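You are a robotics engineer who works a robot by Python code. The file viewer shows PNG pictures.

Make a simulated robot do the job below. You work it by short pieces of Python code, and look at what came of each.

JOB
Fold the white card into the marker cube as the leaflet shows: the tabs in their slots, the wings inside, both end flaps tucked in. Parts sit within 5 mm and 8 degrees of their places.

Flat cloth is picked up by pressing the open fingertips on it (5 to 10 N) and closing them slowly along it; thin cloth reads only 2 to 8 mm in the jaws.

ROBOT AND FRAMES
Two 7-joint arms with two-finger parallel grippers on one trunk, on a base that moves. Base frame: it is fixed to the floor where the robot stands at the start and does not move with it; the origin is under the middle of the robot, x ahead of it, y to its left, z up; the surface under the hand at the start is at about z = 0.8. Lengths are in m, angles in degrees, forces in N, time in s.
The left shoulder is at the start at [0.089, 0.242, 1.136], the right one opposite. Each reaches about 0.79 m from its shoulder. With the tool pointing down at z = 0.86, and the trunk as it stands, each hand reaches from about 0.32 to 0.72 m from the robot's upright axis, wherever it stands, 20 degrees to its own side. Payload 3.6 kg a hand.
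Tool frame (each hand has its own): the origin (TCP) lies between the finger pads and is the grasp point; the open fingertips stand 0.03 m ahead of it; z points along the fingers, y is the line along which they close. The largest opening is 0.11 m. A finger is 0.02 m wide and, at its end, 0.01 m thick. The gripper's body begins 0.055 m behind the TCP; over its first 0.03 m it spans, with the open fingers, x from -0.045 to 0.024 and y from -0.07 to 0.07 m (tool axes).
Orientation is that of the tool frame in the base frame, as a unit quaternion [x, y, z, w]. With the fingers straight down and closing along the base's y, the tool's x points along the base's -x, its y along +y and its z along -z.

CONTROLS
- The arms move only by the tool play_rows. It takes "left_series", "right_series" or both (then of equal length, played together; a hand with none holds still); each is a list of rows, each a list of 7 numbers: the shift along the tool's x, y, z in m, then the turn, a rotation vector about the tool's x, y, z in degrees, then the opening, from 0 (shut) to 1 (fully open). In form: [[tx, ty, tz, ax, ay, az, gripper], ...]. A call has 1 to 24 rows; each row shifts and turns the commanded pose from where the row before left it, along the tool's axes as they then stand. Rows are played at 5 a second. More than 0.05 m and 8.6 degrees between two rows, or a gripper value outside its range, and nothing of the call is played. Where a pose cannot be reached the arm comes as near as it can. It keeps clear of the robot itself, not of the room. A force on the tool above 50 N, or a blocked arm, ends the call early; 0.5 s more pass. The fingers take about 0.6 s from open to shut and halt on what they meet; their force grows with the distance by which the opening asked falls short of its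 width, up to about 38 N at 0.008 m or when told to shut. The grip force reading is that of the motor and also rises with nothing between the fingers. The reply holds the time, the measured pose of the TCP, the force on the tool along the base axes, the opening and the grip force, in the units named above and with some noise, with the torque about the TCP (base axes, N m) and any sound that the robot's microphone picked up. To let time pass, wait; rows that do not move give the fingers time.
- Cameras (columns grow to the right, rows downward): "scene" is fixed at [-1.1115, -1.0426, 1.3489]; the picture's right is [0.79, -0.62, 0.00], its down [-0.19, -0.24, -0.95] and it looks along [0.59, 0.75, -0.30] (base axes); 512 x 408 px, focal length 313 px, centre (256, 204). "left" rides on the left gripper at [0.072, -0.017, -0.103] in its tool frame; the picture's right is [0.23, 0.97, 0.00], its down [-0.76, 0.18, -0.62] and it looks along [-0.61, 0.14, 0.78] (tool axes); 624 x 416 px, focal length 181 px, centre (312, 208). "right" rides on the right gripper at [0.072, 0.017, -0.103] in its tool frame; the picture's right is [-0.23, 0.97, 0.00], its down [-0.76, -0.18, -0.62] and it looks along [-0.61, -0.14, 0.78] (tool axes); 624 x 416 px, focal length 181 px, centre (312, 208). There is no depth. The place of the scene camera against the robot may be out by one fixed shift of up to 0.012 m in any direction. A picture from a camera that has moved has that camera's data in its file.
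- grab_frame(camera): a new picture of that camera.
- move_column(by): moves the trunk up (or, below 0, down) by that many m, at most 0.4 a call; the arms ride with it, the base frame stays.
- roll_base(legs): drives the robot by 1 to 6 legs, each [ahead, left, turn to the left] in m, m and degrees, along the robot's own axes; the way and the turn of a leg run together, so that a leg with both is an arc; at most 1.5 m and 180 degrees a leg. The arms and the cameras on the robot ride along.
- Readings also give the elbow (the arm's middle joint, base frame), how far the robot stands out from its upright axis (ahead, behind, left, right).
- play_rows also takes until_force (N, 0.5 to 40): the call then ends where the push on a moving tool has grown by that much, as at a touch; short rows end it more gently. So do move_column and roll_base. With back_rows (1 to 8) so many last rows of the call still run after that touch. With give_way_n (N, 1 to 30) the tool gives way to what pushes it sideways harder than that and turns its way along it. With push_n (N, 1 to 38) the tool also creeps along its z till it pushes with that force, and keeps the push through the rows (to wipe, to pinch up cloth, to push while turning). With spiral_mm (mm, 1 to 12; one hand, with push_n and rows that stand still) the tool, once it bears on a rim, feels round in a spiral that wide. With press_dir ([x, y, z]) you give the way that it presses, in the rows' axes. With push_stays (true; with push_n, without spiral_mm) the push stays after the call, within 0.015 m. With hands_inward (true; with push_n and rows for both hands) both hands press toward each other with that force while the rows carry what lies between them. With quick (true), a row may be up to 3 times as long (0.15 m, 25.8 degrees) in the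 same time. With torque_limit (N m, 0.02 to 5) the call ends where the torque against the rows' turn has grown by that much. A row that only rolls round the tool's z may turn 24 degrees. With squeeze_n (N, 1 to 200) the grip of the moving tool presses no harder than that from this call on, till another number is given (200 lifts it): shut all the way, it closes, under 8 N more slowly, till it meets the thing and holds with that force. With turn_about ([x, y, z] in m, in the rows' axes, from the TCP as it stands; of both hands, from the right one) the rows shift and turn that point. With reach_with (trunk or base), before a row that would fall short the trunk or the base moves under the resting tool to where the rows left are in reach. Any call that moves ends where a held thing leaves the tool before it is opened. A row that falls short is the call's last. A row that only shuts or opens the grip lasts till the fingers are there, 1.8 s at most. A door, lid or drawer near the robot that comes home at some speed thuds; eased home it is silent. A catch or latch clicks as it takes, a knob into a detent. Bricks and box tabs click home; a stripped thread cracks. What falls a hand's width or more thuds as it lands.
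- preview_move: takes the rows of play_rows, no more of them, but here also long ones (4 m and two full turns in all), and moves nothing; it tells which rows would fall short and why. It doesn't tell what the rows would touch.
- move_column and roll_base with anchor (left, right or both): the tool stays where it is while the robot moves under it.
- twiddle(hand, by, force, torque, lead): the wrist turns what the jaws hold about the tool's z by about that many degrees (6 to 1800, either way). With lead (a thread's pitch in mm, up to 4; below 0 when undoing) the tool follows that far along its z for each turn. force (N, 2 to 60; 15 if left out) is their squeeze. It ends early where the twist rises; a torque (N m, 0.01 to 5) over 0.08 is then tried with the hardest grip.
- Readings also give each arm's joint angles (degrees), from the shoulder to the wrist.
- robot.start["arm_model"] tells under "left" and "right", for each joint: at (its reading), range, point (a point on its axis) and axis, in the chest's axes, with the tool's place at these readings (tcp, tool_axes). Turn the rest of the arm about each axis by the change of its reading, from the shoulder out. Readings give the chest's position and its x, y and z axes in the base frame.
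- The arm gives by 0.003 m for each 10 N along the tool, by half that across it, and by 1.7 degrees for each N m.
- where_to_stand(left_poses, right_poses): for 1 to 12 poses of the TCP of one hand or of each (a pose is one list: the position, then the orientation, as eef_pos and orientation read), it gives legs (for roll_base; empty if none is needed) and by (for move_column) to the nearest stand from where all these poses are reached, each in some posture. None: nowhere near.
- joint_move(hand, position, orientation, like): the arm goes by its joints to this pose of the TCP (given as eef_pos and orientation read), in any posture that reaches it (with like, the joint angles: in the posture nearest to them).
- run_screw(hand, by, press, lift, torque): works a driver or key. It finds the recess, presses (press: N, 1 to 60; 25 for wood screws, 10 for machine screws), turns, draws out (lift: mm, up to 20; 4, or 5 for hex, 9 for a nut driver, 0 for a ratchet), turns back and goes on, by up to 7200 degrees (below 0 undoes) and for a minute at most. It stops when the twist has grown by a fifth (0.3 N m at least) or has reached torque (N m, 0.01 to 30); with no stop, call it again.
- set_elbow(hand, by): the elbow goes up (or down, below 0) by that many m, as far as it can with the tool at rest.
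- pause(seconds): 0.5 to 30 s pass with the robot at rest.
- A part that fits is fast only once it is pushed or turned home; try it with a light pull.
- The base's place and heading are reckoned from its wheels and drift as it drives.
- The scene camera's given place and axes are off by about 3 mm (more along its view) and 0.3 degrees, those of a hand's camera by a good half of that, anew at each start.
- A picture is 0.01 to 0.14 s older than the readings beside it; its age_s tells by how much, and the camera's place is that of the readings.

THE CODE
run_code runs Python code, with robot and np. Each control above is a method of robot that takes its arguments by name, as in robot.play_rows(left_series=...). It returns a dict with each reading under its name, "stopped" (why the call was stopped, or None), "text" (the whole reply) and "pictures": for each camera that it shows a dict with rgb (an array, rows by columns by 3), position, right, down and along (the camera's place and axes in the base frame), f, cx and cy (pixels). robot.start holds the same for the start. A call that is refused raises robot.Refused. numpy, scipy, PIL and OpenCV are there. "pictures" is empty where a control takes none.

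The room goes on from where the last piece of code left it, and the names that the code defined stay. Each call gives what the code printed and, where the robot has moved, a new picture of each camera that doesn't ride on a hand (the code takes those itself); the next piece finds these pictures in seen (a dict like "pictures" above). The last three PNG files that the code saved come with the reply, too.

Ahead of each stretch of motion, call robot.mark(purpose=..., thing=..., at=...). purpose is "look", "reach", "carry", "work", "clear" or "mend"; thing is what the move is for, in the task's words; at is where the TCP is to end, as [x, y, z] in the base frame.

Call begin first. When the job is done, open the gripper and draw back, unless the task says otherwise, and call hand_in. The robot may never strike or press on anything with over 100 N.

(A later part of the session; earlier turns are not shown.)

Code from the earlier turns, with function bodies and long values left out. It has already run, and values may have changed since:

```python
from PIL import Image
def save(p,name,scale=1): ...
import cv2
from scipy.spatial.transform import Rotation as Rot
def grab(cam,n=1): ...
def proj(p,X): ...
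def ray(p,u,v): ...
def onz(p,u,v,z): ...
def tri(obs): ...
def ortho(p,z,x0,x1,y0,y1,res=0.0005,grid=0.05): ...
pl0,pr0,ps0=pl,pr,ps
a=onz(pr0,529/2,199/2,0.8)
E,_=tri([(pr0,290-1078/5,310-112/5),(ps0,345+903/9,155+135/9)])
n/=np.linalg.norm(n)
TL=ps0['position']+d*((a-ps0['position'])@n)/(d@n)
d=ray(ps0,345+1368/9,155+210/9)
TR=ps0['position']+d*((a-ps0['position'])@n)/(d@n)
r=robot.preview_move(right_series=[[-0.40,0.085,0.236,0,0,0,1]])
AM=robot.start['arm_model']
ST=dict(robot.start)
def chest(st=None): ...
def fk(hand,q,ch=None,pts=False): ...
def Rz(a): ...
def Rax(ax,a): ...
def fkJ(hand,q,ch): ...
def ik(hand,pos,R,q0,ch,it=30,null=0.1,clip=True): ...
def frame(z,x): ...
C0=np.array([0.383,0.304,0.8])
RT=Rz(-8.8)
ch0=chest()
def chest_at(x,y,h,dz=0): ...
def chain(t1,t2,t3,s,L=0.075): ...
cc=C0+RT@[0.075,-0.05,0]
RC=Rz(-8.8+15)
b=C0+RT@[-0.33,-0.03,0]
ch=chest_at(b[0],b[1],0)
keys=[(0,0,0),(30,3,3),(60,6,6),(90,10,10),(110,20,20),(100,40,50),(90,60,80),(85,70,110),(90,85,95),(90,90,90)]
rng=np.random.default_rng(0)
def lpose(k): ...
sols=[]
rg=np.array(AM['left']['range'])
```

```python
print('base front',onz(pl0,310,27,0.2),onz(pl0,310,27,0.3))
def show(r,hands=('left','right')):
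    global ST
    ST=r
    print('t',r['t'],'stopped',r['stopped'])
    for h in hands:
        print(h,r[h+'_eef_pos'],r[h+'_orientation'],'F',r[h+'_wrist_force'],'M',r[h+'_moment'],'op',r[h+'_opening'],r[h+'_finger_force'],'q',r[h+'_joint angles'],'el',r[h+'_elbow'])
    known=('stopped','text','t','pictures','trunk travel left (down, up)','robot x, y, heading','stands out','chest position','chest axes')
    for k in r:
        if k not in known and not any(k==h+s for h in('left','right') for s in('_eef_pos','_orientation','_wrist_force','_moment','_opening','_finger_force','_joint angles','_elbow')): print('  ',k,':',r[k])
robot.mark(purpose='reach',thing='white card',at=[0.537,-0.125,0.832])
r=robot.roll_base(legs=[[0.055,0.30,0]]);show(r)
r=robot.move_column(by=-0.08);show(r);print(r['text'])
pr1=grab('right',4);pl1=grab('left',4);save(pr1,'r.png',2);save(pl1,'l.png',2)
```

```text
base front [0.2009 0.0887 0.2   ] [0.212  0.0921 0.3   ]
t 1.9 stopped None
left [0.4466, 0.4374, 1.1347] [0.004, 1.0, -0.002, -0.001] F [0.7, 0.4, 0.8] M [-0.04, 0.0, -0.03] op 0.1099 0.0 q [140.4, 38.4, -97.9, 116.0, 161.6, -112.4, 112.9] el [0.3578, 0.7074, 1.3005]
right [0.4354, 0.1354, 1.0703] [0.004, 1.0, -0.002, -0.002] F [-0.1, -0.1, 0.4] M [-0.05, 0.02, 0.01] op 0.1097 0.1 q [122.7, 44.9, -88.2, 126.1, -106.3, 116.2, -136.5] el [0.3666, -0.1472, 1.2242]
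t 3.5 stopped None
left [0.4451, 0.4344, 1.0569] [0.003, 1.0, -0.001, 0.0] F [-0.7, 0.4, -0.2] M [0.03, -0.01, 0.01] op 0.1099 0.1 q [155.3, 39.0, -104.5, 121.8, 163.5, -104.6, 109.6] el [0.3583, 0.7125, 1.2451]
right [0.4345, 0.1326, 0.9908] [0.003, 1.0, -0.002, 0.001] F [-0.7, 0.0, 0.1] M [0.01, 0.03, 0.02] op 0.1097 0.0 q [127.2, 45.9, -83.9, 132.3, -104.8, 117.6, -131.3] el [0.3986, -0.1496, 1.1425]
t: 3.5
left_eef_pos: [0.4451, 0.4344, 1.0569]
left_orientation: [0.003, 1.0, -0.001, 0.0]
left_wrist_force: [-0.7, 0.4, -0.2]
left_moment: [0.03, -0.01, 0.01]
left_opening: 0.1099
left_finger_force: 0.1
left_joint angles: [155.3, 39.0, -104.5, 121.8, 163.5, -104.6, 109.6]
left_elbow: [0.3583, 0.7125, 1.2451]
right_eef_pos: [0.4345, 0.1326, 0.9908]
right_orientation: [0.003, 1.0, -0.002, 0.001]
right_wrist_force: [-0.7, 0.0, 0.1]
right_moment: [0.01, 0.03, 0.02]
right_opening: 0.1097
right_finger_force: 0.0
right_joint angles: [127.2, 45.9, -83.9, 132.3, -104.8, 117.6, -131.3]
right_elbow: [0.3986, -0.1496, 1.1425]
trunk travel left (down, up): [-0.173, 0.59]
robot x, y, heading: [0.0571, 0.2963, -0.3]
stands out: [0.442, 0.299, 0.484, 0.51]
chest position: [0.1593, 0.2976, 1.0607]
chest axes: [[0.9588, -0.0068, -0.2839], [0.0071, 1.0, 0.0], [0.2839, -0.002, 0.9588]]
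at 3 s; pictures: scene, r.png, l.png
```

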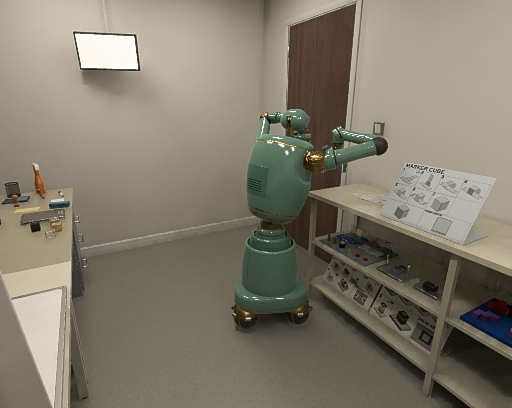

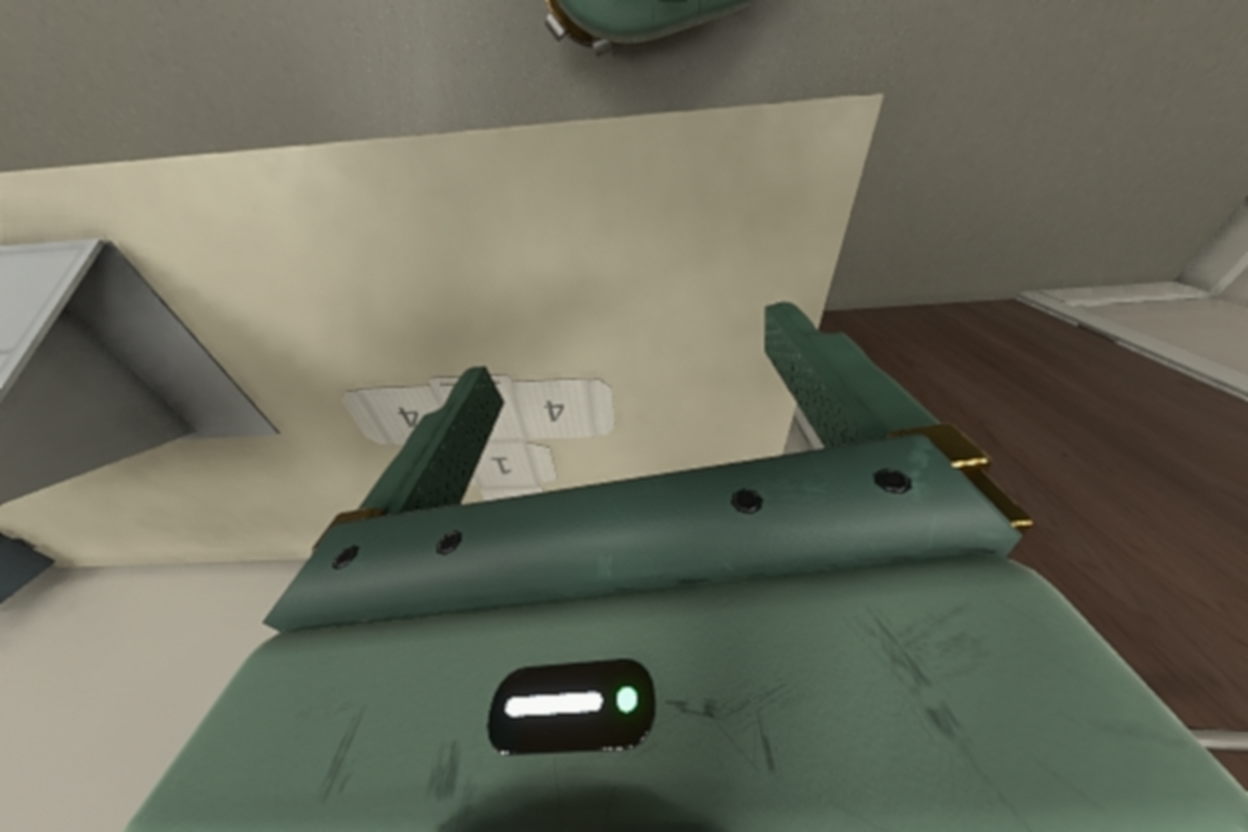

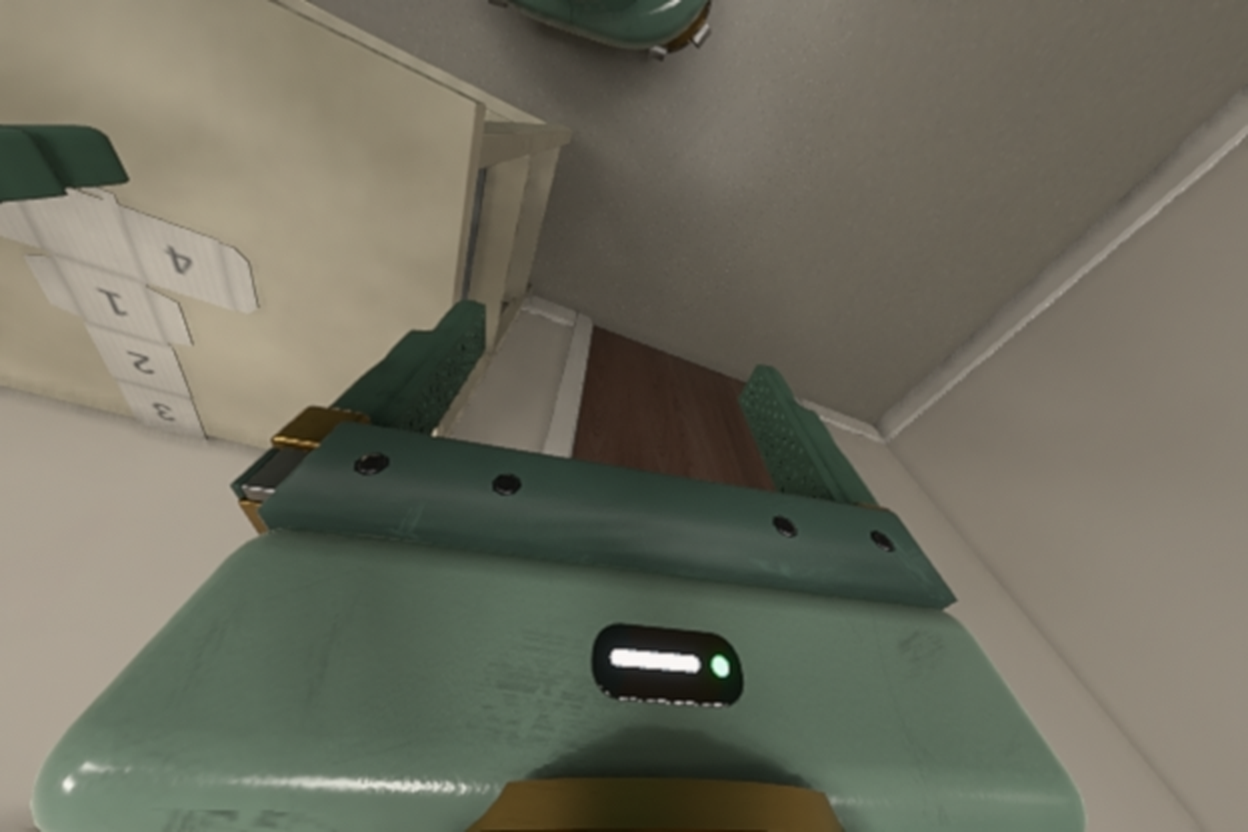

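```python
def pose_of(r,h): return np.array(r[h+'_eef_pos']),Rot.from_quat(r[h+'_orientation']).as_matrix()
CAM={}
for h,p in (('left',pl1),('right',pr1)):
    pos,R=pose_of(ST,h)
    CAM[h]={'position':R.T@(p['position']-pos),**{k:R.T@p[k] for k in('right','down','along')},'f':181.,'cx':312.,'cy':208.}
    print(CAM[h])
def plane(p,o,ex,ey,a0,a1,b0,b1,res,grid=0.01,lab=1000):
    # columns: a along ex ; rows: b along ey (downward)
    A,B=np.meshgrid(np.arange(a0,a1,res),np.arange(b0,b1,res))
    X=np.array(o)+A[...,None]*np.array(ex)+B[...,None]*np.array(ey)
    uv=proj(p,X).astype(np.float32)-0.5
    im=cv2.remap(p['rgb'],uv[...,0],uv[...,1],cv2.INTER_CUBIC)
    if grid:
        for a in np.arange(np.ceil(a0/grid)*grid,a1,grid):
            c=int(round((a-a0)/res));cv2.putText(im,'%d'%round(a*lab),(c-10,12),0,0.35,(255,0,0),1)
            for b in np.arange(np.ceil(b0/grid)*grid,b1,grid):
                cv2.circle(im,(c,int(round((b-b0)/res))),1,(255,0,0),-1)
        for b in np.arange(np.ceil(b0/grid)*grid,b1,grid):
            cv2.putText(im,'%d'%round(b*lab),(0,int(round((b-b0)/res))+4),0,0.35,(255,0,0),1)
    return im
def bright(im,g=0.6): return (255*(im/255.)**g).astype(np.uint8)
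ims=[]
for h,p in (('left',pl0),('right',pr1)):
    for s in(1,-1):
        ims.append(plane({**CAM[h],'rgb':bright(p['rgb'])},[0,s*0.055,0],[1,0,0],[0,0,1],-0.03,0.03,-0.06,0.05,0.0002))
Image.fromarray(np.hstack(ims)).save('f.png')
Image.fromarray(np.hstack([ortho(pl1,0.801,0.3,0.87,-0.22,0.35,0.0008),ortho(pr1,0.801,0.3,0.87,-0.22,0.35,0.0008)])).save('o.png')
EST={h:pose_of(ST,h) for h in('left','right')}
for h in EST: EST[h]=(EST[h][0],Rot.from_quat([0.0035,1,-0.0015,0]).as_matrix())
GR={'left':1.0,'right':1.0}
def interp(A,B,s):
    rv=Rot.from_matrix(A[1].T@B[1]).as_rotvec()
    return A[0]+(B[0]-A[0])*s,A[1]@Rot.from_rotvec(rv*s).as_matrix()
def nsteps(A,B,dl=0.04,da=8.0):
    return max(1,int(np.ceil(max(np.linalg.norm(B[0]-A[0])/dl,np.degrees(Rot.from_matrix(A[1].T@B[1]).magnitude())/da)-1e-9)))
def line(A,B,n=None,**k):
    n=n or nsteps(A,B,**k);return [interp(A,B,(i+1)/n) for i in range(n)]
def torows(A,poses,g):
    rows=[];g=np.broadcast_to(g,(len(poses),))
    for B,gi in zip(poses,g):
        rows.append([*map(float,A[1].T@(B[0]-A[0])),*map(float,np.degrees(Rot.from_matrix(A[1].T@B[1]).as_rotvec())),float(gi)]);A=B
    return rows
def sim(h,poses,every=1,q=None):
    q=ST[h+'_joint angles'] if q is None else q
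    for i,(p,R) in enumerate(poses):
        q,e,P=ik(h,p,R,q,chest(),it=10,null=0.03)
        if i%every==0 or i==len(poses)-1: print(i,q.round(),round(e,4),'el',P[3].round(2),'wr',P[5].round(2))
    return q
def prev(**kw):
    print(robot.preview_move(**{h+'_series':torows(EST[h],ps,GR[h]) for h,ps in kw.items()})['text'])
RC0=Rz(-8.5)
hov=(np.array([0.537,-0.12,0.87]),RC0@frame([0,0,-1],[0,1,0]))
cc=C0+RT@[0.075,-0.05,0];RC=Rz(-8.8+15)
Re=RC@frame([0,1,-1],[0,1,1]);end=(cc+RC@[0,-0.09,0]-0.03*Re[:,2],Re)
sim('right',line(EST['right'],hov)+line(hov,end),2)
prev(right=[hov,end])
```

```text
{'position': array([ 0.0723, -0.016 , -0.1028]), 'right': array([ 0.2281,  0.9737, -0.0002]), 'down': array([-0.7595,  0.1778, -0.6257]), 'along': array([-0.6092,  0.1429,  0.7801]), 'f': 181.0, 'cx': 312.0, 'cy': 208.0}
{'position': array([ 0.0718,  0.0178, -0.102 ]), 'right': array([-0.2289,  0.9735, -0.0007]), 'down': array([-0.7625, -0.1797, -0.6216]), 'along': array([-0.6051, -0.1417,  0.7834]), 'f': 181.0, 'cx': 312.0, 'cy': 208.0}
0 [ 127.   50.  -86.  132. -107.  117. -128.] 0.0 el [ 0.38 -0.17  1.13] wr [0.44 0.11 1.17]
2 [ 125.   58.  -90.  132. -111.  117. -122.] 0.0 el [ 0.36 -0.19  1.12] wr [0.46 0.07 1.15]
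4 [ 124.   64.  -93.  130. -115.  117. -115.] 0.0 el [ 0.33 -0.21  1.1 ] wr [0.47 0.04 1.13]
6 [ 122.   69.  -95.  126. -119.  116. -109.] 0.0 el [ 0.31 -0.23  1.09] wr [ 0.49 -0.    1.12]
8 [ 119.   73.  -96.  121. -122.  114. -102.] 0.0 el [ 0.29 -0.24  1.08] wr [ 0.51 -0.04  1.1 ]
10 [ 116.   75.  -96.  115. -123.  112.  -94.] 0.0 el [ 0.28 -0.24  1.07] wr [ 0.52 -0.08  1.08]
12 [ 113.   77.  -96.  108. -123.  108.  -86.] 0.0 el [ 0.27 -0.24  1.06] wr [ 0.54 -0.12  1.06]
14 [ 106.   77.  -93.  115. -110.   96.  -78.] 0.0 el [ 0.27 -0.24  1.05] wr [ 0.52 -0.09  1.04]
16 [ 99.  76. -90. 122. -98.  80. -72.] 0.0 el [ 0.28 -0.24  1.04] wr [ 0.5  -0.06  1.01]
18 [ 91.  72. -89. 126. -89.  64. -69.] 0.0 el [ 0.29 -0.23  1.02] wr [ 0.48 -0.02  0.98]
19 [ 87.  69. -89. 127. -85.  56. -69.] 0.0 el [ 0.3  -0.23  1.01] wr [ 0.48 -0.    0.96]
every row is in reach
at 3 s; pictures: scene, f.png, o.png
```

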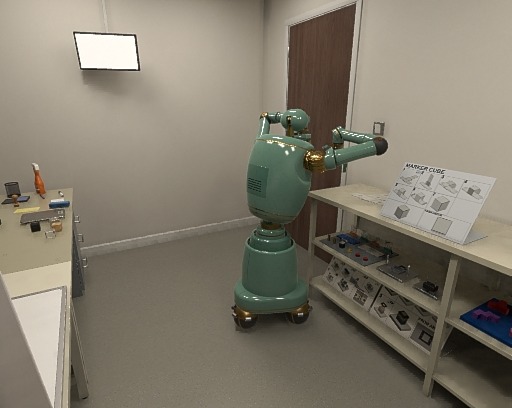

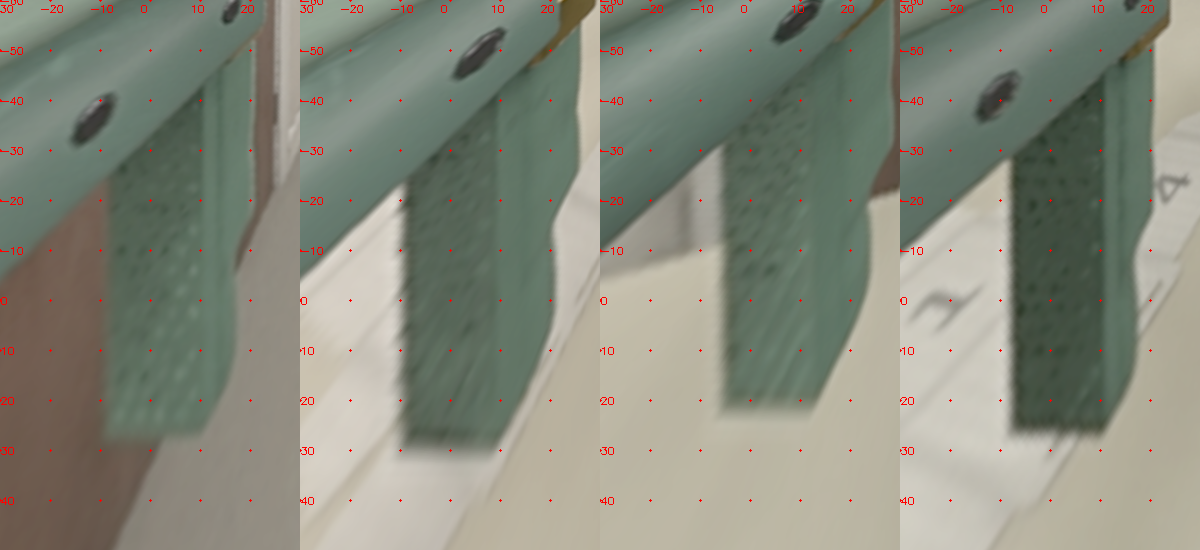

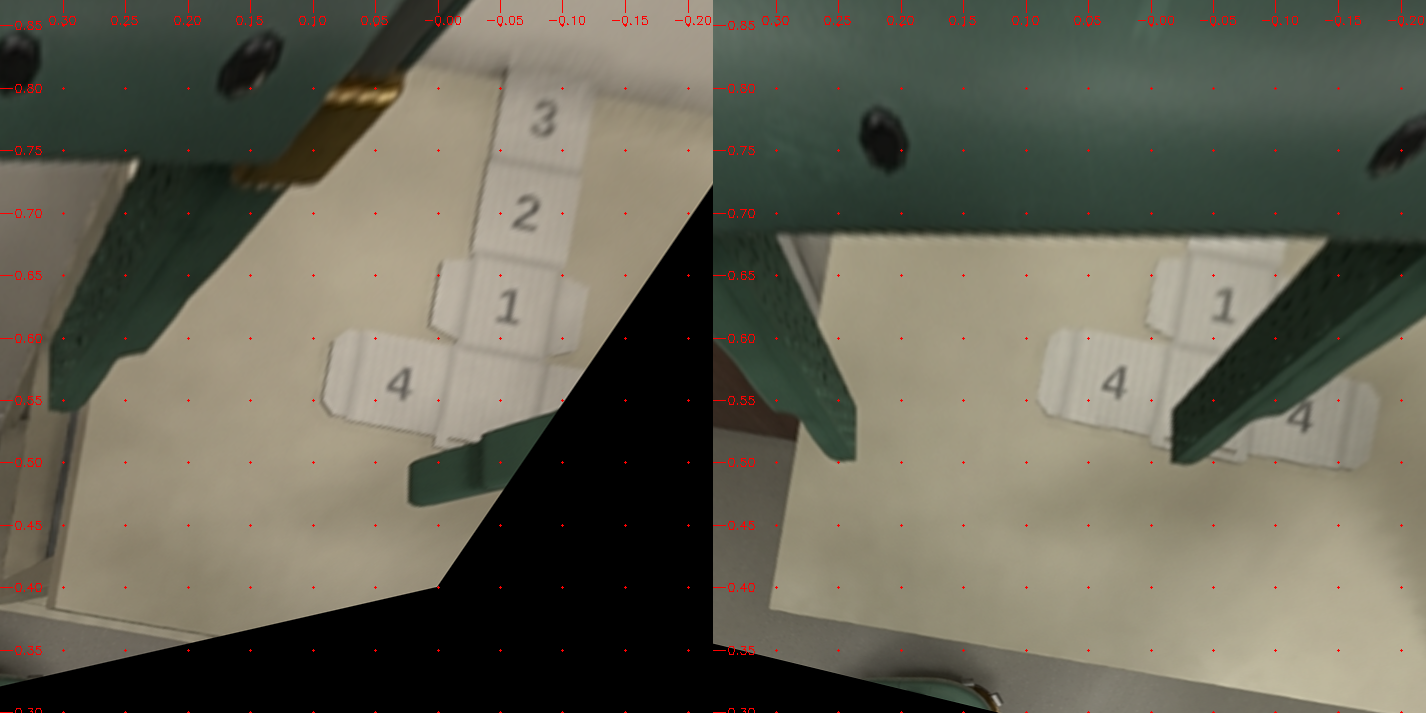

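```python
L0=lpose((0,0,0));Lw=(L0[0]+RC@[0,0.09,0.03],L0[1]);print(L0,Lw)
q=sim('left',line(EST['left'],Lw),2)
seq=[Lw]+[lpose(k) for k in keys]
prev(left=seq)
dense=[]
for a,b in zip(seq[:-1],seq[1:]): dense+=line(a,b)
sim('left',dense,4,q)
print()
for q0 in ([47,9,-33,67,-86,68,130],[76,23,-80,67,-20,60,110]):
    q,e,P=ik('left',*Lw,q0,chest(),null=0.0);print(q,e)
    sim('left',dense,4,q)
```

```text
(array([0.652 , 0.3003, 0.8   ]), array([[-0.9942,  0.    ,  0.108 ],
       [-0.108 ,  0.    , -0.9942],
       [ 0.    , -1.    ,  0.    ]])) (array([0.6423, 0.3898, 0.83  ]), array([[-0.9942,  0.    ,  0.108 ],
       [-0.108 ,  0.    , -0.9942],
       [ 0.    , -1.    ,  0.    ]]))
0 [ 148.   43. -101.  123.  156.  -98.  107.] 0.0 el [0.37 0.73 1.21] wr [0.46 0.46 1.23]
2 [132.  51. -95. 124. 142. -85.  98.] 0.0 el [0.38 0.76 1.15] wr [0.49 0.5  1.18]
4 [116.  56. -90. 122. 132. -69.  83.] 0.0 el [0.38 0.78 1.09] wr [0.52 0.53 1.11]
6 [100.  58. -85. 116. 132. -54.  63.] 0.0 el [0.37 0.79 1.04] wr [0.55 0.56 1.04]
8 [ 81.  55. -75. 105. 143. -47.  37.] 0.0 el [0.37 0.78 0.97] wr [0.58 0.58 0.96]
10 [ 63.  45. -60.  90. 157. -54.  17.] 0.0 el [0.37 0.74 0.9 ] wr [0.61 0.58 0.87]
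11 [ 57.  37. -52.  80. 163. -61.  11.] 0.0 el [0.37 0.71 0.87] wr [0.62 0.58 0.83]
left hand would fall short: row 6, 7 (row 6: joint 4 at its end (1 is at the shoulder); short by 0.009 m and 4.0 degrees; another posture of the arm reaches the last pose; with reach_with the robot looks for a place from which the rows are in reach)
0 [ 56.  32. -51.  78. 158. -60.  12.] 0.0 el [0.37 0.68 0.86] wr [0.62 0.55 0.82]
4 [ 54.  23. -45.  81. 142. -56.   7.] 0.0 el [0.38 0.64 0.83] wr [0.62 0.49 0.84]
8 [ 52.  25. -39.  97. 127. -54.  -3.] 0.0 el [0.37 0.65 0.83] wr [0.59 0.48 0.9 ]
12 [ 49.  27. -36. 114. 113. -51. -12.] 0.0 el [0.35 0.66 0.83] wr [0.54 0.48 0.95]
16 [ 41.  28. -35. 131.  97. -50. -28.] 0.0 el [0.32 0.67 0.81] wr [0.46 0.47 0.96]
20 [ 32.  28. -37. 141.  85. -49. -54.] 0.0 el [0.28 0.67 0.79] wr [0.4  0.46 0.95]
24 [ 27.  31. -41. 144.  79. -45. -89.] 0.0 el [0.25 0.68 0.79] wr [0.37 0.46 0.93]
28 [  28.   34.  -45.  142.   79.  -38. -126.] 0.0 el [0.26 0.7  0.8 ] wr [0.38 0.46 0.91]
32 [  33.   38.  -51.  138.   82.  -30. -164.] 0.0 el [0.27 0.71 0.81] wr [0.39 0.46 0.9 ]
36 [  59.   47.  -79.  135.   55.   -5. -170.] 0.0 el [0.34 0.75 0.89] wr [0.4  0.46 0.89]
39 [  57.   47.  -84.  132.   31.    1. -166.] 0.0 el [0.34 0.75 0.88] wr [0.39 0.46 0.85]

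[ 45.8486  25.3607 -26.7689  79.7935 -80.8869  76.0955 166.6657] 2.409010567117792e-16
0 [ 47.  22. -29.  78. -82.  73. 167.] 0.0 el [0.35 0.64 0.81] wr [0.63 0.55 0.82]
4 [ 48.  17. -33.  81. -84.  65. 160.] 0.0 el [0.36 0.61 0.81] wr [0.62 0.49 0.84]
8 [ 49.  21. -33.  97. -88.  59. 149.] 0.0 el [0.36 0.64 0.82] wr [0.59 0.48 0.9 ]
12 [ 48.  26. -34. 114. -96.  53. 140.] 0.0 el [0.35 0.66 0.82] wr [0.54 0.48 0.95]
16 [  44.   31.  -38.  131. -107.   46.  128.] 0.0 el [0.33 0.68 0.82] wr [0.46 0.47 0.96]
20 [  39.   35.  -46.  141. -119.   38.  108.] 0.0 el [0.3  0.7  0.82] wr [0.4  0.46 0.95]
24 [  40.   40.  -55.  144. -127.   29.   85.] 0.0 el [0.3  0.72 0.83] wr [0.37 0.46 0.93]
28 [  46.   44.  -64.  142. -129.   19.   59.] 0.0 el [0.31 0.74 0.85] wr [0.38 0.46 0.91]
32 [  54.   47.  -74.  138. -132.    9.   36.] 0.0 el [0.33 0.75 0.88] wr [0.39 0.46 0.9 ]
36 [  60.   47.  -80.  135. -136.    4.   17.] 0.0 el [0.34 0.75 0.89] wr [0.4  0.46 0.89]
39 [  57.   47.  -84.  132. -138.   -1.    4.] 0.0 el [0.34 0.75 0.88] wr [0.39 0.46 0.85]
[ 77.9028  43.0141 -87.5168  79.7978 -13.0719  55.2705 137.353 ] 2.543811002985116e-16
0 [ 77.  39. -88.  78. -12.  53. 137.] 0.0 el [0.41 0.71 0.93] wr [0.63 0.55 0.82]
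4 [ 78.  33. -86.  81. -12.  42. 128.] 0.0 el [0.42 0.68 0.92] wr [0.62 0.49 0.84]
8 [ 80.  39. -82.  97. -17.  31. 115.] 0.0 el [0.42 0.71 0.94] wr [0.59 0.48 0.9 ]
12 [ 82.  45. -80. 114. -24.  18. 104.] 0.0 el [0.4  0.74 0.96] wr [0.54 0.48 0.95]
16 [ 84.  48. -85. 131. -35.   2.  93.] 0.0 el [0.39 0.75 0.97] wr [0.46 0.47 0.96]
20 [  91.   48. -101.  141.  -46.  -15.   76.] 0.0 el [0.4  0.75 0.99] wr [0.4  0.46 0.95]
24 [  97.   45. -114.  144.  -51.  -27.   52.] 0.0 el [0.42 0.74 1.  ] wr [0.37 0.46 0.93]
28 [  99.   43. -120.  142.  -59.  -31.   28.] 0.0 el [0.42 0.73 1.01] wr [0.38 0.46 0.91]
32 [ 100.   41. -123.  138.  -67.  -33.    4.] 0.0 el [0.43 0.73 1.01] wr [0.39 0.46 0.9 ]
36 [ 100.   41. -124.  135.  -72.  -33.  -18.] 0.0 el [0.43 0.72 1.01] wr [0.4  0.46 0.89]
39 [  93.   40. -124.  132.  -77.  -34.  -30.] 0.0 el [0.42 0.72 0.98] wr [0.39 0.46 0.86]
at 3 s; pictures: scene
```

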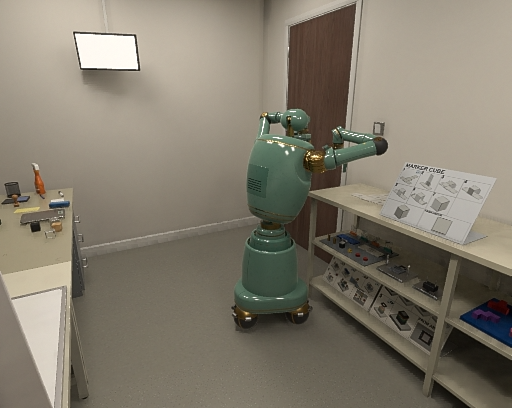

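```python
cc=C0+RT@[0.15,-0.05,0];RC=Rz(-8.8+14)
L0=lpose((0,0,0));Lw=(L0[0]+RC@[-0.02,0.09,0.03],L0[1]);print(L0[0],Lw[0])
q=sim('left',line(EST['left'],Lw),4)
seq=[Lw]+[lpose(k) for k in keys]+[lpose((80,90,130))]
prev(left=seq)
dense=[]
for a,b in zip(seq[:-1],seq[1:]): dense+=line(a,b)
sim('left',dense,4,q)
print()
for q0 in ([76,23,-80,67,-20,60,110],):
    q,e,P=ik('left',*Lw,q0,chest(),null=0.0);print(q,e)
    sim('left',dense,4,q)
Re=RC@frame([0,1,-1],[0,1,1]);end=(cc+RC@[0,-0.09,0]-0.03*Re[:,2],Re)
sim('right',line(EST['right'],hov)+line(hov,end),3)
prev(right=[hov,end])
```

```text
[0.7271 0.2853 0.8   ] [0.699  0.3731 0.83  ]
0 [ 147.   43. -101.  122.  155.  -98.  106.] 0.0 el [0.37 0.73 1.21] wr [0.47 0.45 1.23]
4 [115.  53. -89. 116. 133. -71.  81.] 0.0 el [0.39 0.77 1.09] wr [0.54 0.52 1.11]
8 [ 81.  47. -72.  94. 145. -54.  38.] 0.0 el [0.4  0.75 0.96] wr [0.62 0.56 0.96]
11 [ 65.  25. -50.  59. 162. -74.  15.] 0.0 el [0.41 0.65 0.87] wr [0.68 0.56 0.83]
left hand would fall short: row 9, 10, 11, 12 (row 9: the arm would meet the robot's body; short by 0.014 m and 27.0 degrees; another posture of the arm reaches the last pose; with reach_with the robot looks for a place from which the rows are in reach)
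0 [ 65.  19. -48.  53. 159. -74.  14.] 0.0 el [0.42 0.62 0.87] wr [0.69 0.53 0.82]
4 [ 65.   9. -39.  50. 144. -73.   5.] 0.0 el [0.43 0.57 0.87] wr [0.7  0.47 0.84]
8 [ 60.  12. -33.  73. 131. -69.  -6.] 0.0 el [0.41 0.59 0.85] wr [0.67 0.47 0.9 ]
12 [ 55.  14. -29.  94. 119. -66. -17.] 0.0 el [0.39 0.6  0.83] wr [0.61 0.47 0.95]
16 [ 46.  15. -28. 113. 107. -65. -35.] 0.0 el [0.35 0.61 0.8 ] wr [0.54 0.46 0.96]
20 [ 35.  15. -28. 125.  99. -65. -62.] 0.0 el [0.3  0.6  0.78] wr [0.48 0.45 0.95]
24 [ 29.  14. -28. 129.  96. -65. -96.] 0.0 el [0.27 0.6  0.76] wr [0.45 0.45 0.93]
28 [  26.   13.  -27.  127.   98.  -66. -132.] 0.0 el [0.26 0.6  0.76] wr [0.45 0.45 0.91]
32 [  25.   11.  -25.  123.  100.  -69. -169.] 0.0 el [0.25 0.59 0.75] wr [0.46 0.45 0.9 ]
36 [  17.  -23.    0.  121.  106. -121. -172.] 0.0595 el [0.21 0.42 0.77] wr [0.47 0.46 0.88]
40 [  14.  -23.   11.  122.  107. -137. -172.] 0.1687 el [0.19 0.42 0.76] wr [0.45 0.52 0.85]
43 [  25.  -23.   30.  128.  124. -164. -172.] 0.24 el [0.25 0.43 0.77] wr [0.44 0.6  0.9 ]

[ 81.8629  31.0555 -89.1048  59.0144 -16.4262  66.8053 136.6553] 2.787939351718395e-16
0 [ 81.  25. -89.  53. -16.  67. 136.] 0.0 el [0.45 0.64 0.93] wr [0.69 0.53 0.82]
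4 [ 82.  18. -87.  50. -17.  61. 126.] 0.0 el [0.46 0.6  0.93] wr [0.7  0.47 0.84]
8 [ 85.  27. -82.  73. -20.  46. 112.] 0.0 el [0.45 0.65 0.95] wr [0.67 0.47 0.9 ]
12 [ 85.  35. -78.  94. -26.  32. 100.] 0.0 el [0.44 0.69 0.96] wr [0.61 0.47 0.95]
16 [ 82.  41. -77. 113. -36.  18.  87.] 0.0 el [0.42 0.72 0.96] wr [0.54 0.46 0.96]
20 [ 80.  44. -82. 125. -51.   6.  72.] 0.0 el [0.4  0.73 0.95] wr [0.48 0.45 0.95]
24 [ 78.  44. -86. 129. -68.   1.  56.] 0.0 el [0.4  0.73 0.94] wr [0.45 0.45 0.93]
28 [ 65.  43. -74. 127. -81.  10.  26.] 0.0 el [0.37 0.73 0.9 ] wr [0.45 0.45 0.91]
32 [ 55.  40. -65. 123. -80.  19. -16.] 0.0 el [0.35 0.72 0.86] wr [0.46 0.45 0.9 ]
36 [ 51.  37. -60. 120. -80.  25. -49.] 0.0 el [0.34 0.71 0.85] wr [0.47 0.45 0.89]
40 [ 45.  35. -56. 117. -78.  28. -78.] 0.0 el [0.32 0.7  0.83] wr [0.47 0.45 0.86]
43 [  46.   34.  -53.  115.  -80.   32. -100.] 0.0 el [0.33 0.69 0.83] wr [0.49 0.45 0.87]
0 [ 127.   50.  -86.  132. -107.  117. -128.] 0.0 el [ 0.38 -0.17  1.13] wr [0.44 0.11 1.17]
3 [ 125.   61.  -91.  131. -113.  117. -119.] 0.0 el [ 0.34 -0.2   1.11] wr [0.47 0.06 1.14]
6 [ 122.   69.  -95.  126. -119.  116. -109.] 0.0 el [ 0.31 -0.23  1.09] wr [ 0.49 -0.    1.12]
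9 [ 117.   74.  -96.  118. -122.  113.  -98.] 0.0 el [ 0.28 -0.24  1.07] wr [ 0.51 -0.06  1.09]
12 [ 113.   77.  -96.  108. -123.  108.  -86.] 0.0 el [ 0.27 -0.24  1.06] wr [ 0.54 -0.12  1.06]
15 [ 103.   73.  -91.  112. -103.   89.  -78.] 0.0 el [ 0.29 -0.23  1.05] wr [ 0.54 -0.08  1.03]
18 [ 91.  66. -86. 112. -86.  70. -77.] 0.0 el [ 0.32 -0.22  1.02] wr [ 0.54 -0.03  0.98]
19 [ 87.  62. -85. 111. -81.  64. -79.] 0.0 el [ 0.34 -0.21  1.  ] wr [ 0.55 -0.01  0.96]
every row is in reach
at 3 s; pictures: scene
```

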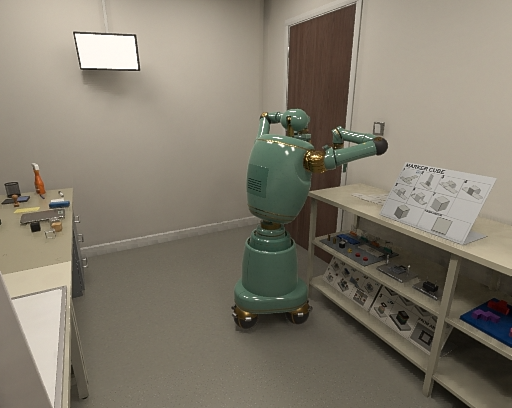

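```python
LOG=[]
def fuse(r,k=0.3,reset=(),skip=()):
    for h in EST:
        M=pose_of(r,h)
        d=M[0]-EST[h][0];a=np.degrees(Rot.from_matrix(M[1]@EST[h][1].T).as_rotvec())
        print('  meas-est',h,(d*1000).round(1),a.round(2))
        if h in skip: continue
        EST[h]=M if h in reset else interp(EST[h],M,k)
def play(left=None,right=None,gl=None,gr=None,k=0.3,skip=(),**kw):
    args={};hs=[]
    for h,ps,g in(('left',left,gl),('right',right,gr)):
        if ps is None: continue
        g=GR[h] if g is None else g
        args[h+'_series']=torows(EST[h],ps,g);hs.append((h,ps))
    r=robot.play_rows(**args,**kw);LOG.append({k_:v for k_,v in r.items() if k_!='pictures'})
    for h,ps in hs: EST[h]=ps[-1];GR[h]=args[h+'_series'][-1][6]
    show(r)
    fuse(r,k,reset=[h for h,_ in hs] if (r['stopped'] or 'push_n' in kw or 'give_way_n' in kw) else (),skip=skip)
    return r
def ramp(a,b,n): return np.linspace(a,b,n+1)[1:]
robot.mark(purpose='reach',thing='white card, right end flap',at=[0.537,-0.125,0.832])
h1=(np.array([0.535,-0.085,0.875]),hov[1])
ps=line(EST['right'],h1)
r=play(right=ps,gr=ramp(1,0.42,len(ps)))
pr2=grab('right',6);pl2=grab('left',4);save(pr2,'r.png',2);save(pl2,'l.png',2);ST2=r
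Image.fromarray(ortho(pr2,0.801,0.46,0.86,-0.22,0.08,0.0004)).save('o.png')
```

```text
t 6.6 stopped None
left [0.4451, 0.4342, 1.0557] [0.003, 1.0, -0.001, 0.0] F [0.3, -0.8, -0.4] M [-0.02, 0.01, 0.0] op 0.1099 0.0 q [155.2, 38.9, -104.5, 121.8, 163.6, -104.6, 109.6] el [0.3583, 0.7125, 1.2451]
right [0.5354, -0.0848, 0.8743] [0.758, 0.652, 0.002, 0.0] F [0.3, 0.6, -0.2] M [0.0, -0.03, -0.04] op 0.0457 0.1 q [109.4, 74.1, -91.5, 112.1, -124.5, 110.4, -79.6] el [0.2913, -0.2371, 1.0583]
   right joints allow a turn about the tool's z of : [280.0, -90.0]
  meas-est left [ 0.  -0.2 -1.2] [ 0.06 -0.    0.06]
  meas-est right [ 0.4  0.2 -0.7] [ 0.15 -0.17 -0.1 ]
at 7 s; pictures: scene, r.png, l.png, o.png
```

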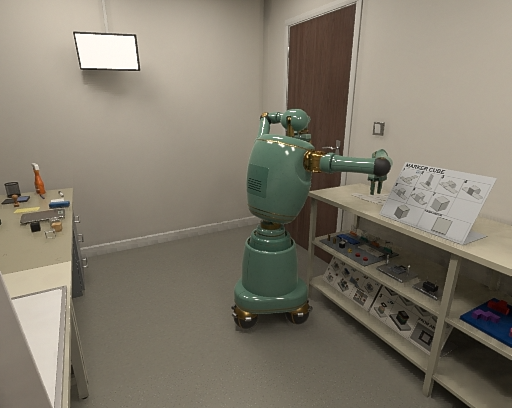

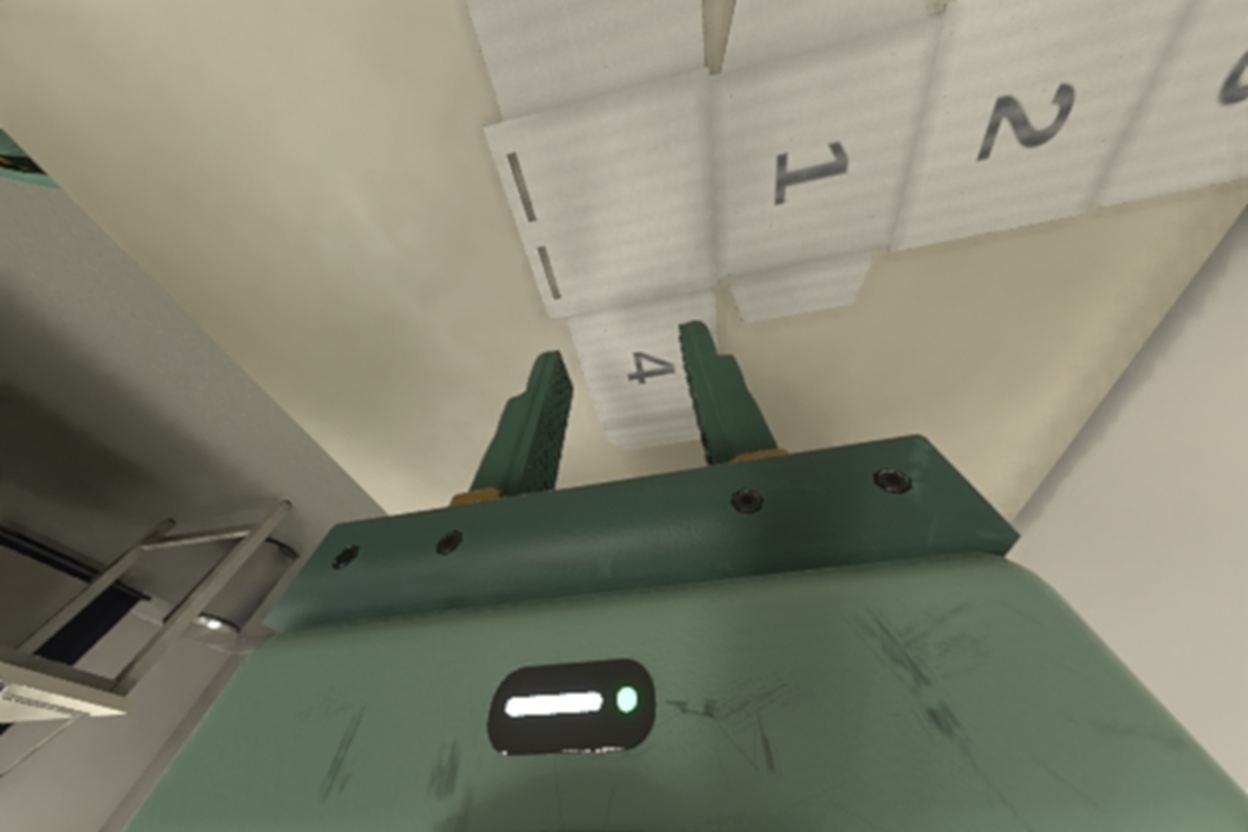

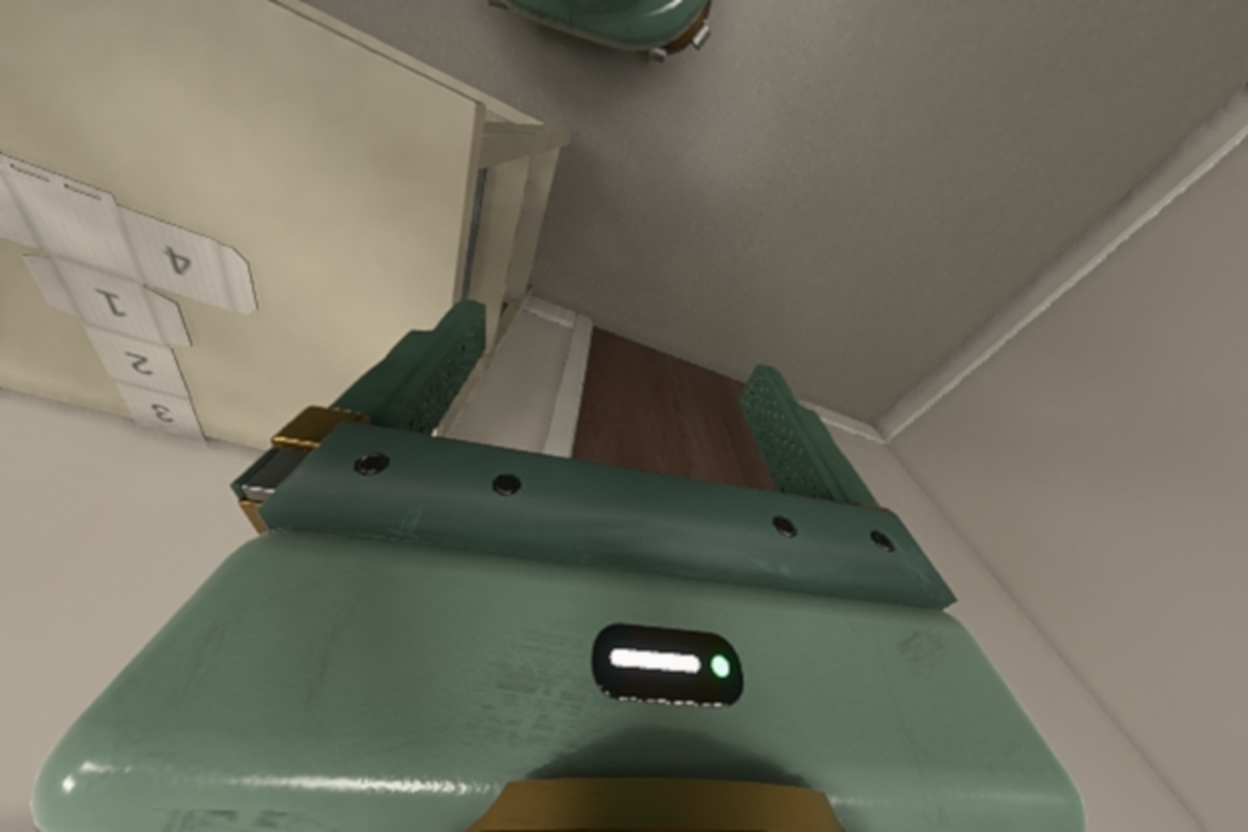

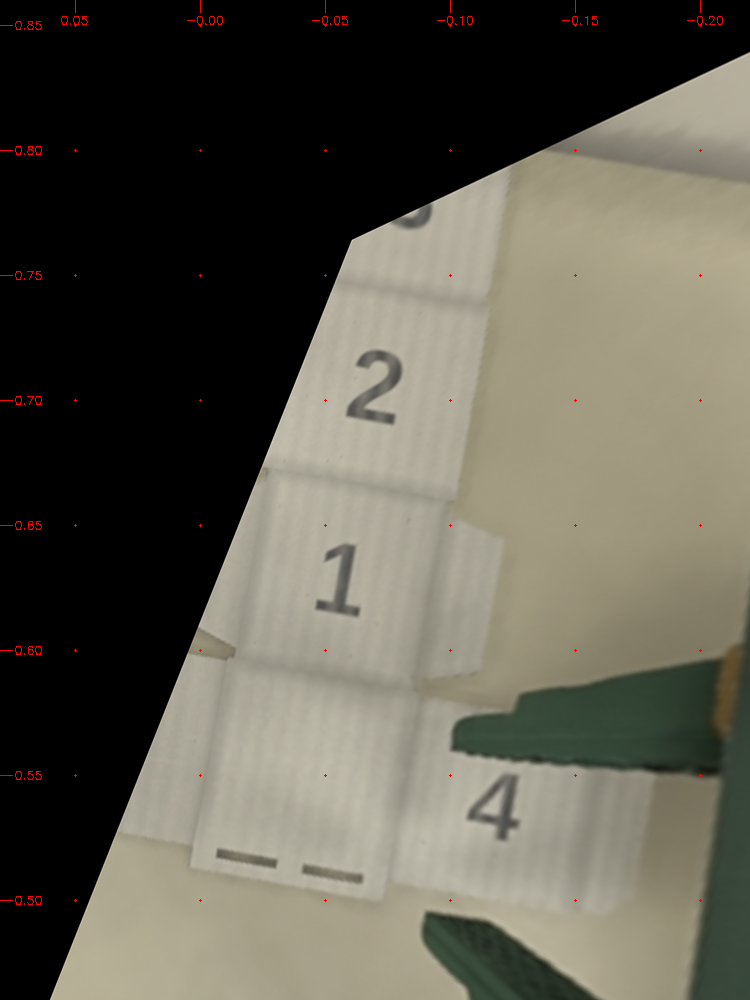

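```python
for p in (pl1,pl2): print(p['position'],p['right'],p['along'])
def camtool(p,pose):
    pos,R=pose;return R.T@(p['position']-pos),R.T@np.stack([p['right'],p['down'],p['along']],1)
for p,ps_ in ((pr0,pose_of(robot.start,'right')),(pr2,pose_of(ST2,'right')),(pr2,EST['right']),(pl0,pose_of(robot.start,'left')),(pl2,pose_of(ST2,'left'))):
    t,R=camtool(p,ps_);print(t,R.T.ravel())
def crop(p,u0,v0,u1,v1,s=8,g=1.0,step=10):
    im=cv2.resize(bright(p['rgb'][v0:v1,u0:u1],g),None,fx=s,fy=s,interpolation=cv2.INTER_CUBIC)
    for u in range(-(-u0//step)*step,u1,step):
        cv2.putText(im,str(u),((u-u0)*s-10,10),0,0.35,(255,0,0),1)
        for v in range(-(-v0//step)*step,v1,step): cv2.circle(im,((u-u0)*s,(v-v0)*s),1,(255,0,0),-1)
    for v in range(-(-v0//step)*step,v1,step): cv2.putText(im,str(v),(0,(v-v0)*s+4),0,0.35,(255,0,0),1)
    return im
def stretch(im,lo=1,hi=99):
    a,b=np.percentile(im,[lo,hi]);return np.clip((im.astype(float)-a)/(b-a)*255,0,255).astype(np.uint8)
DC={'right':np.array([-0.0024,0,0.005]),'left':np.array([0.0003,0.0005,0.001])}
def fix(p,h,R):
    q=dict(p);q['position']=p['position']+R@DC[h];return q
def con(p,a,b):
    q=dict(p);q['rgb']=np.clip((p['rgb'].astype(float)-a)/(b-a)*255,0,255).astype(np.uint8);return q
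c0=np.array([0.5525,-0.0425,0.802]);RC0=Rz(-9.7)
Image.fromarray(plane(con(fix(pr2,'right',EST['right'][1]),100,210),c0,-RC0[:,1],-RC0[:,0],-0.08,0.15,-0.25,0.06,0.00025)).save('o.png')
Image.fromarray(plane(con(fix(pl2,'left',EST['left'][1]),80,190),c0,-RC0[:,1],-RC0[:,0],-0.15,0.08,-0.28,0.06,0.0003)).save('o2.png')
```

```text
[0.3727 0.419  1.1597] [-0.2223  0.975  -0.0017] [ 0.61    0.1377 -0.7804]
[0.3729 0.4183 1.1593] [-0.2205  0.9753 -0.0021] [ 0.6074  0.1357 -0.7827]
[ 0.0738  0.0171 -0.1043] [-0.2268  0.9739  0.0009 -0.7617 -0.1768 -0.6235 -0.607  -0.142   0.7819]
[ 0.0721  0.0175 -0.1029] [-0.2263  0.9741  0.0007 -0.7616 -0.1765 -0.6235 -0.6072 -0.1416  0.7818]
[ 0.072   0.0177 -0.1026] [-0.2275  0.9738 -0.0006 -0.7627 -0.1786 -0.6215 -0.6054 -0.1409  0.7833]
[ 0.0702 -0.0155 -0.1026] [ 0.2304  0.9731  0.0017 -0.7627  0.1817 -0.6207 -0.6044  0.1417  0.784 ]
[ 0.0721 -0.0165 -0.1036] [ 0.2263  0.974   0.0002 -0.7621  0.1772 -0.6227 -0.6066  0.1409  0.7824]
at 7 s; pictures: o.png, o2.png
```

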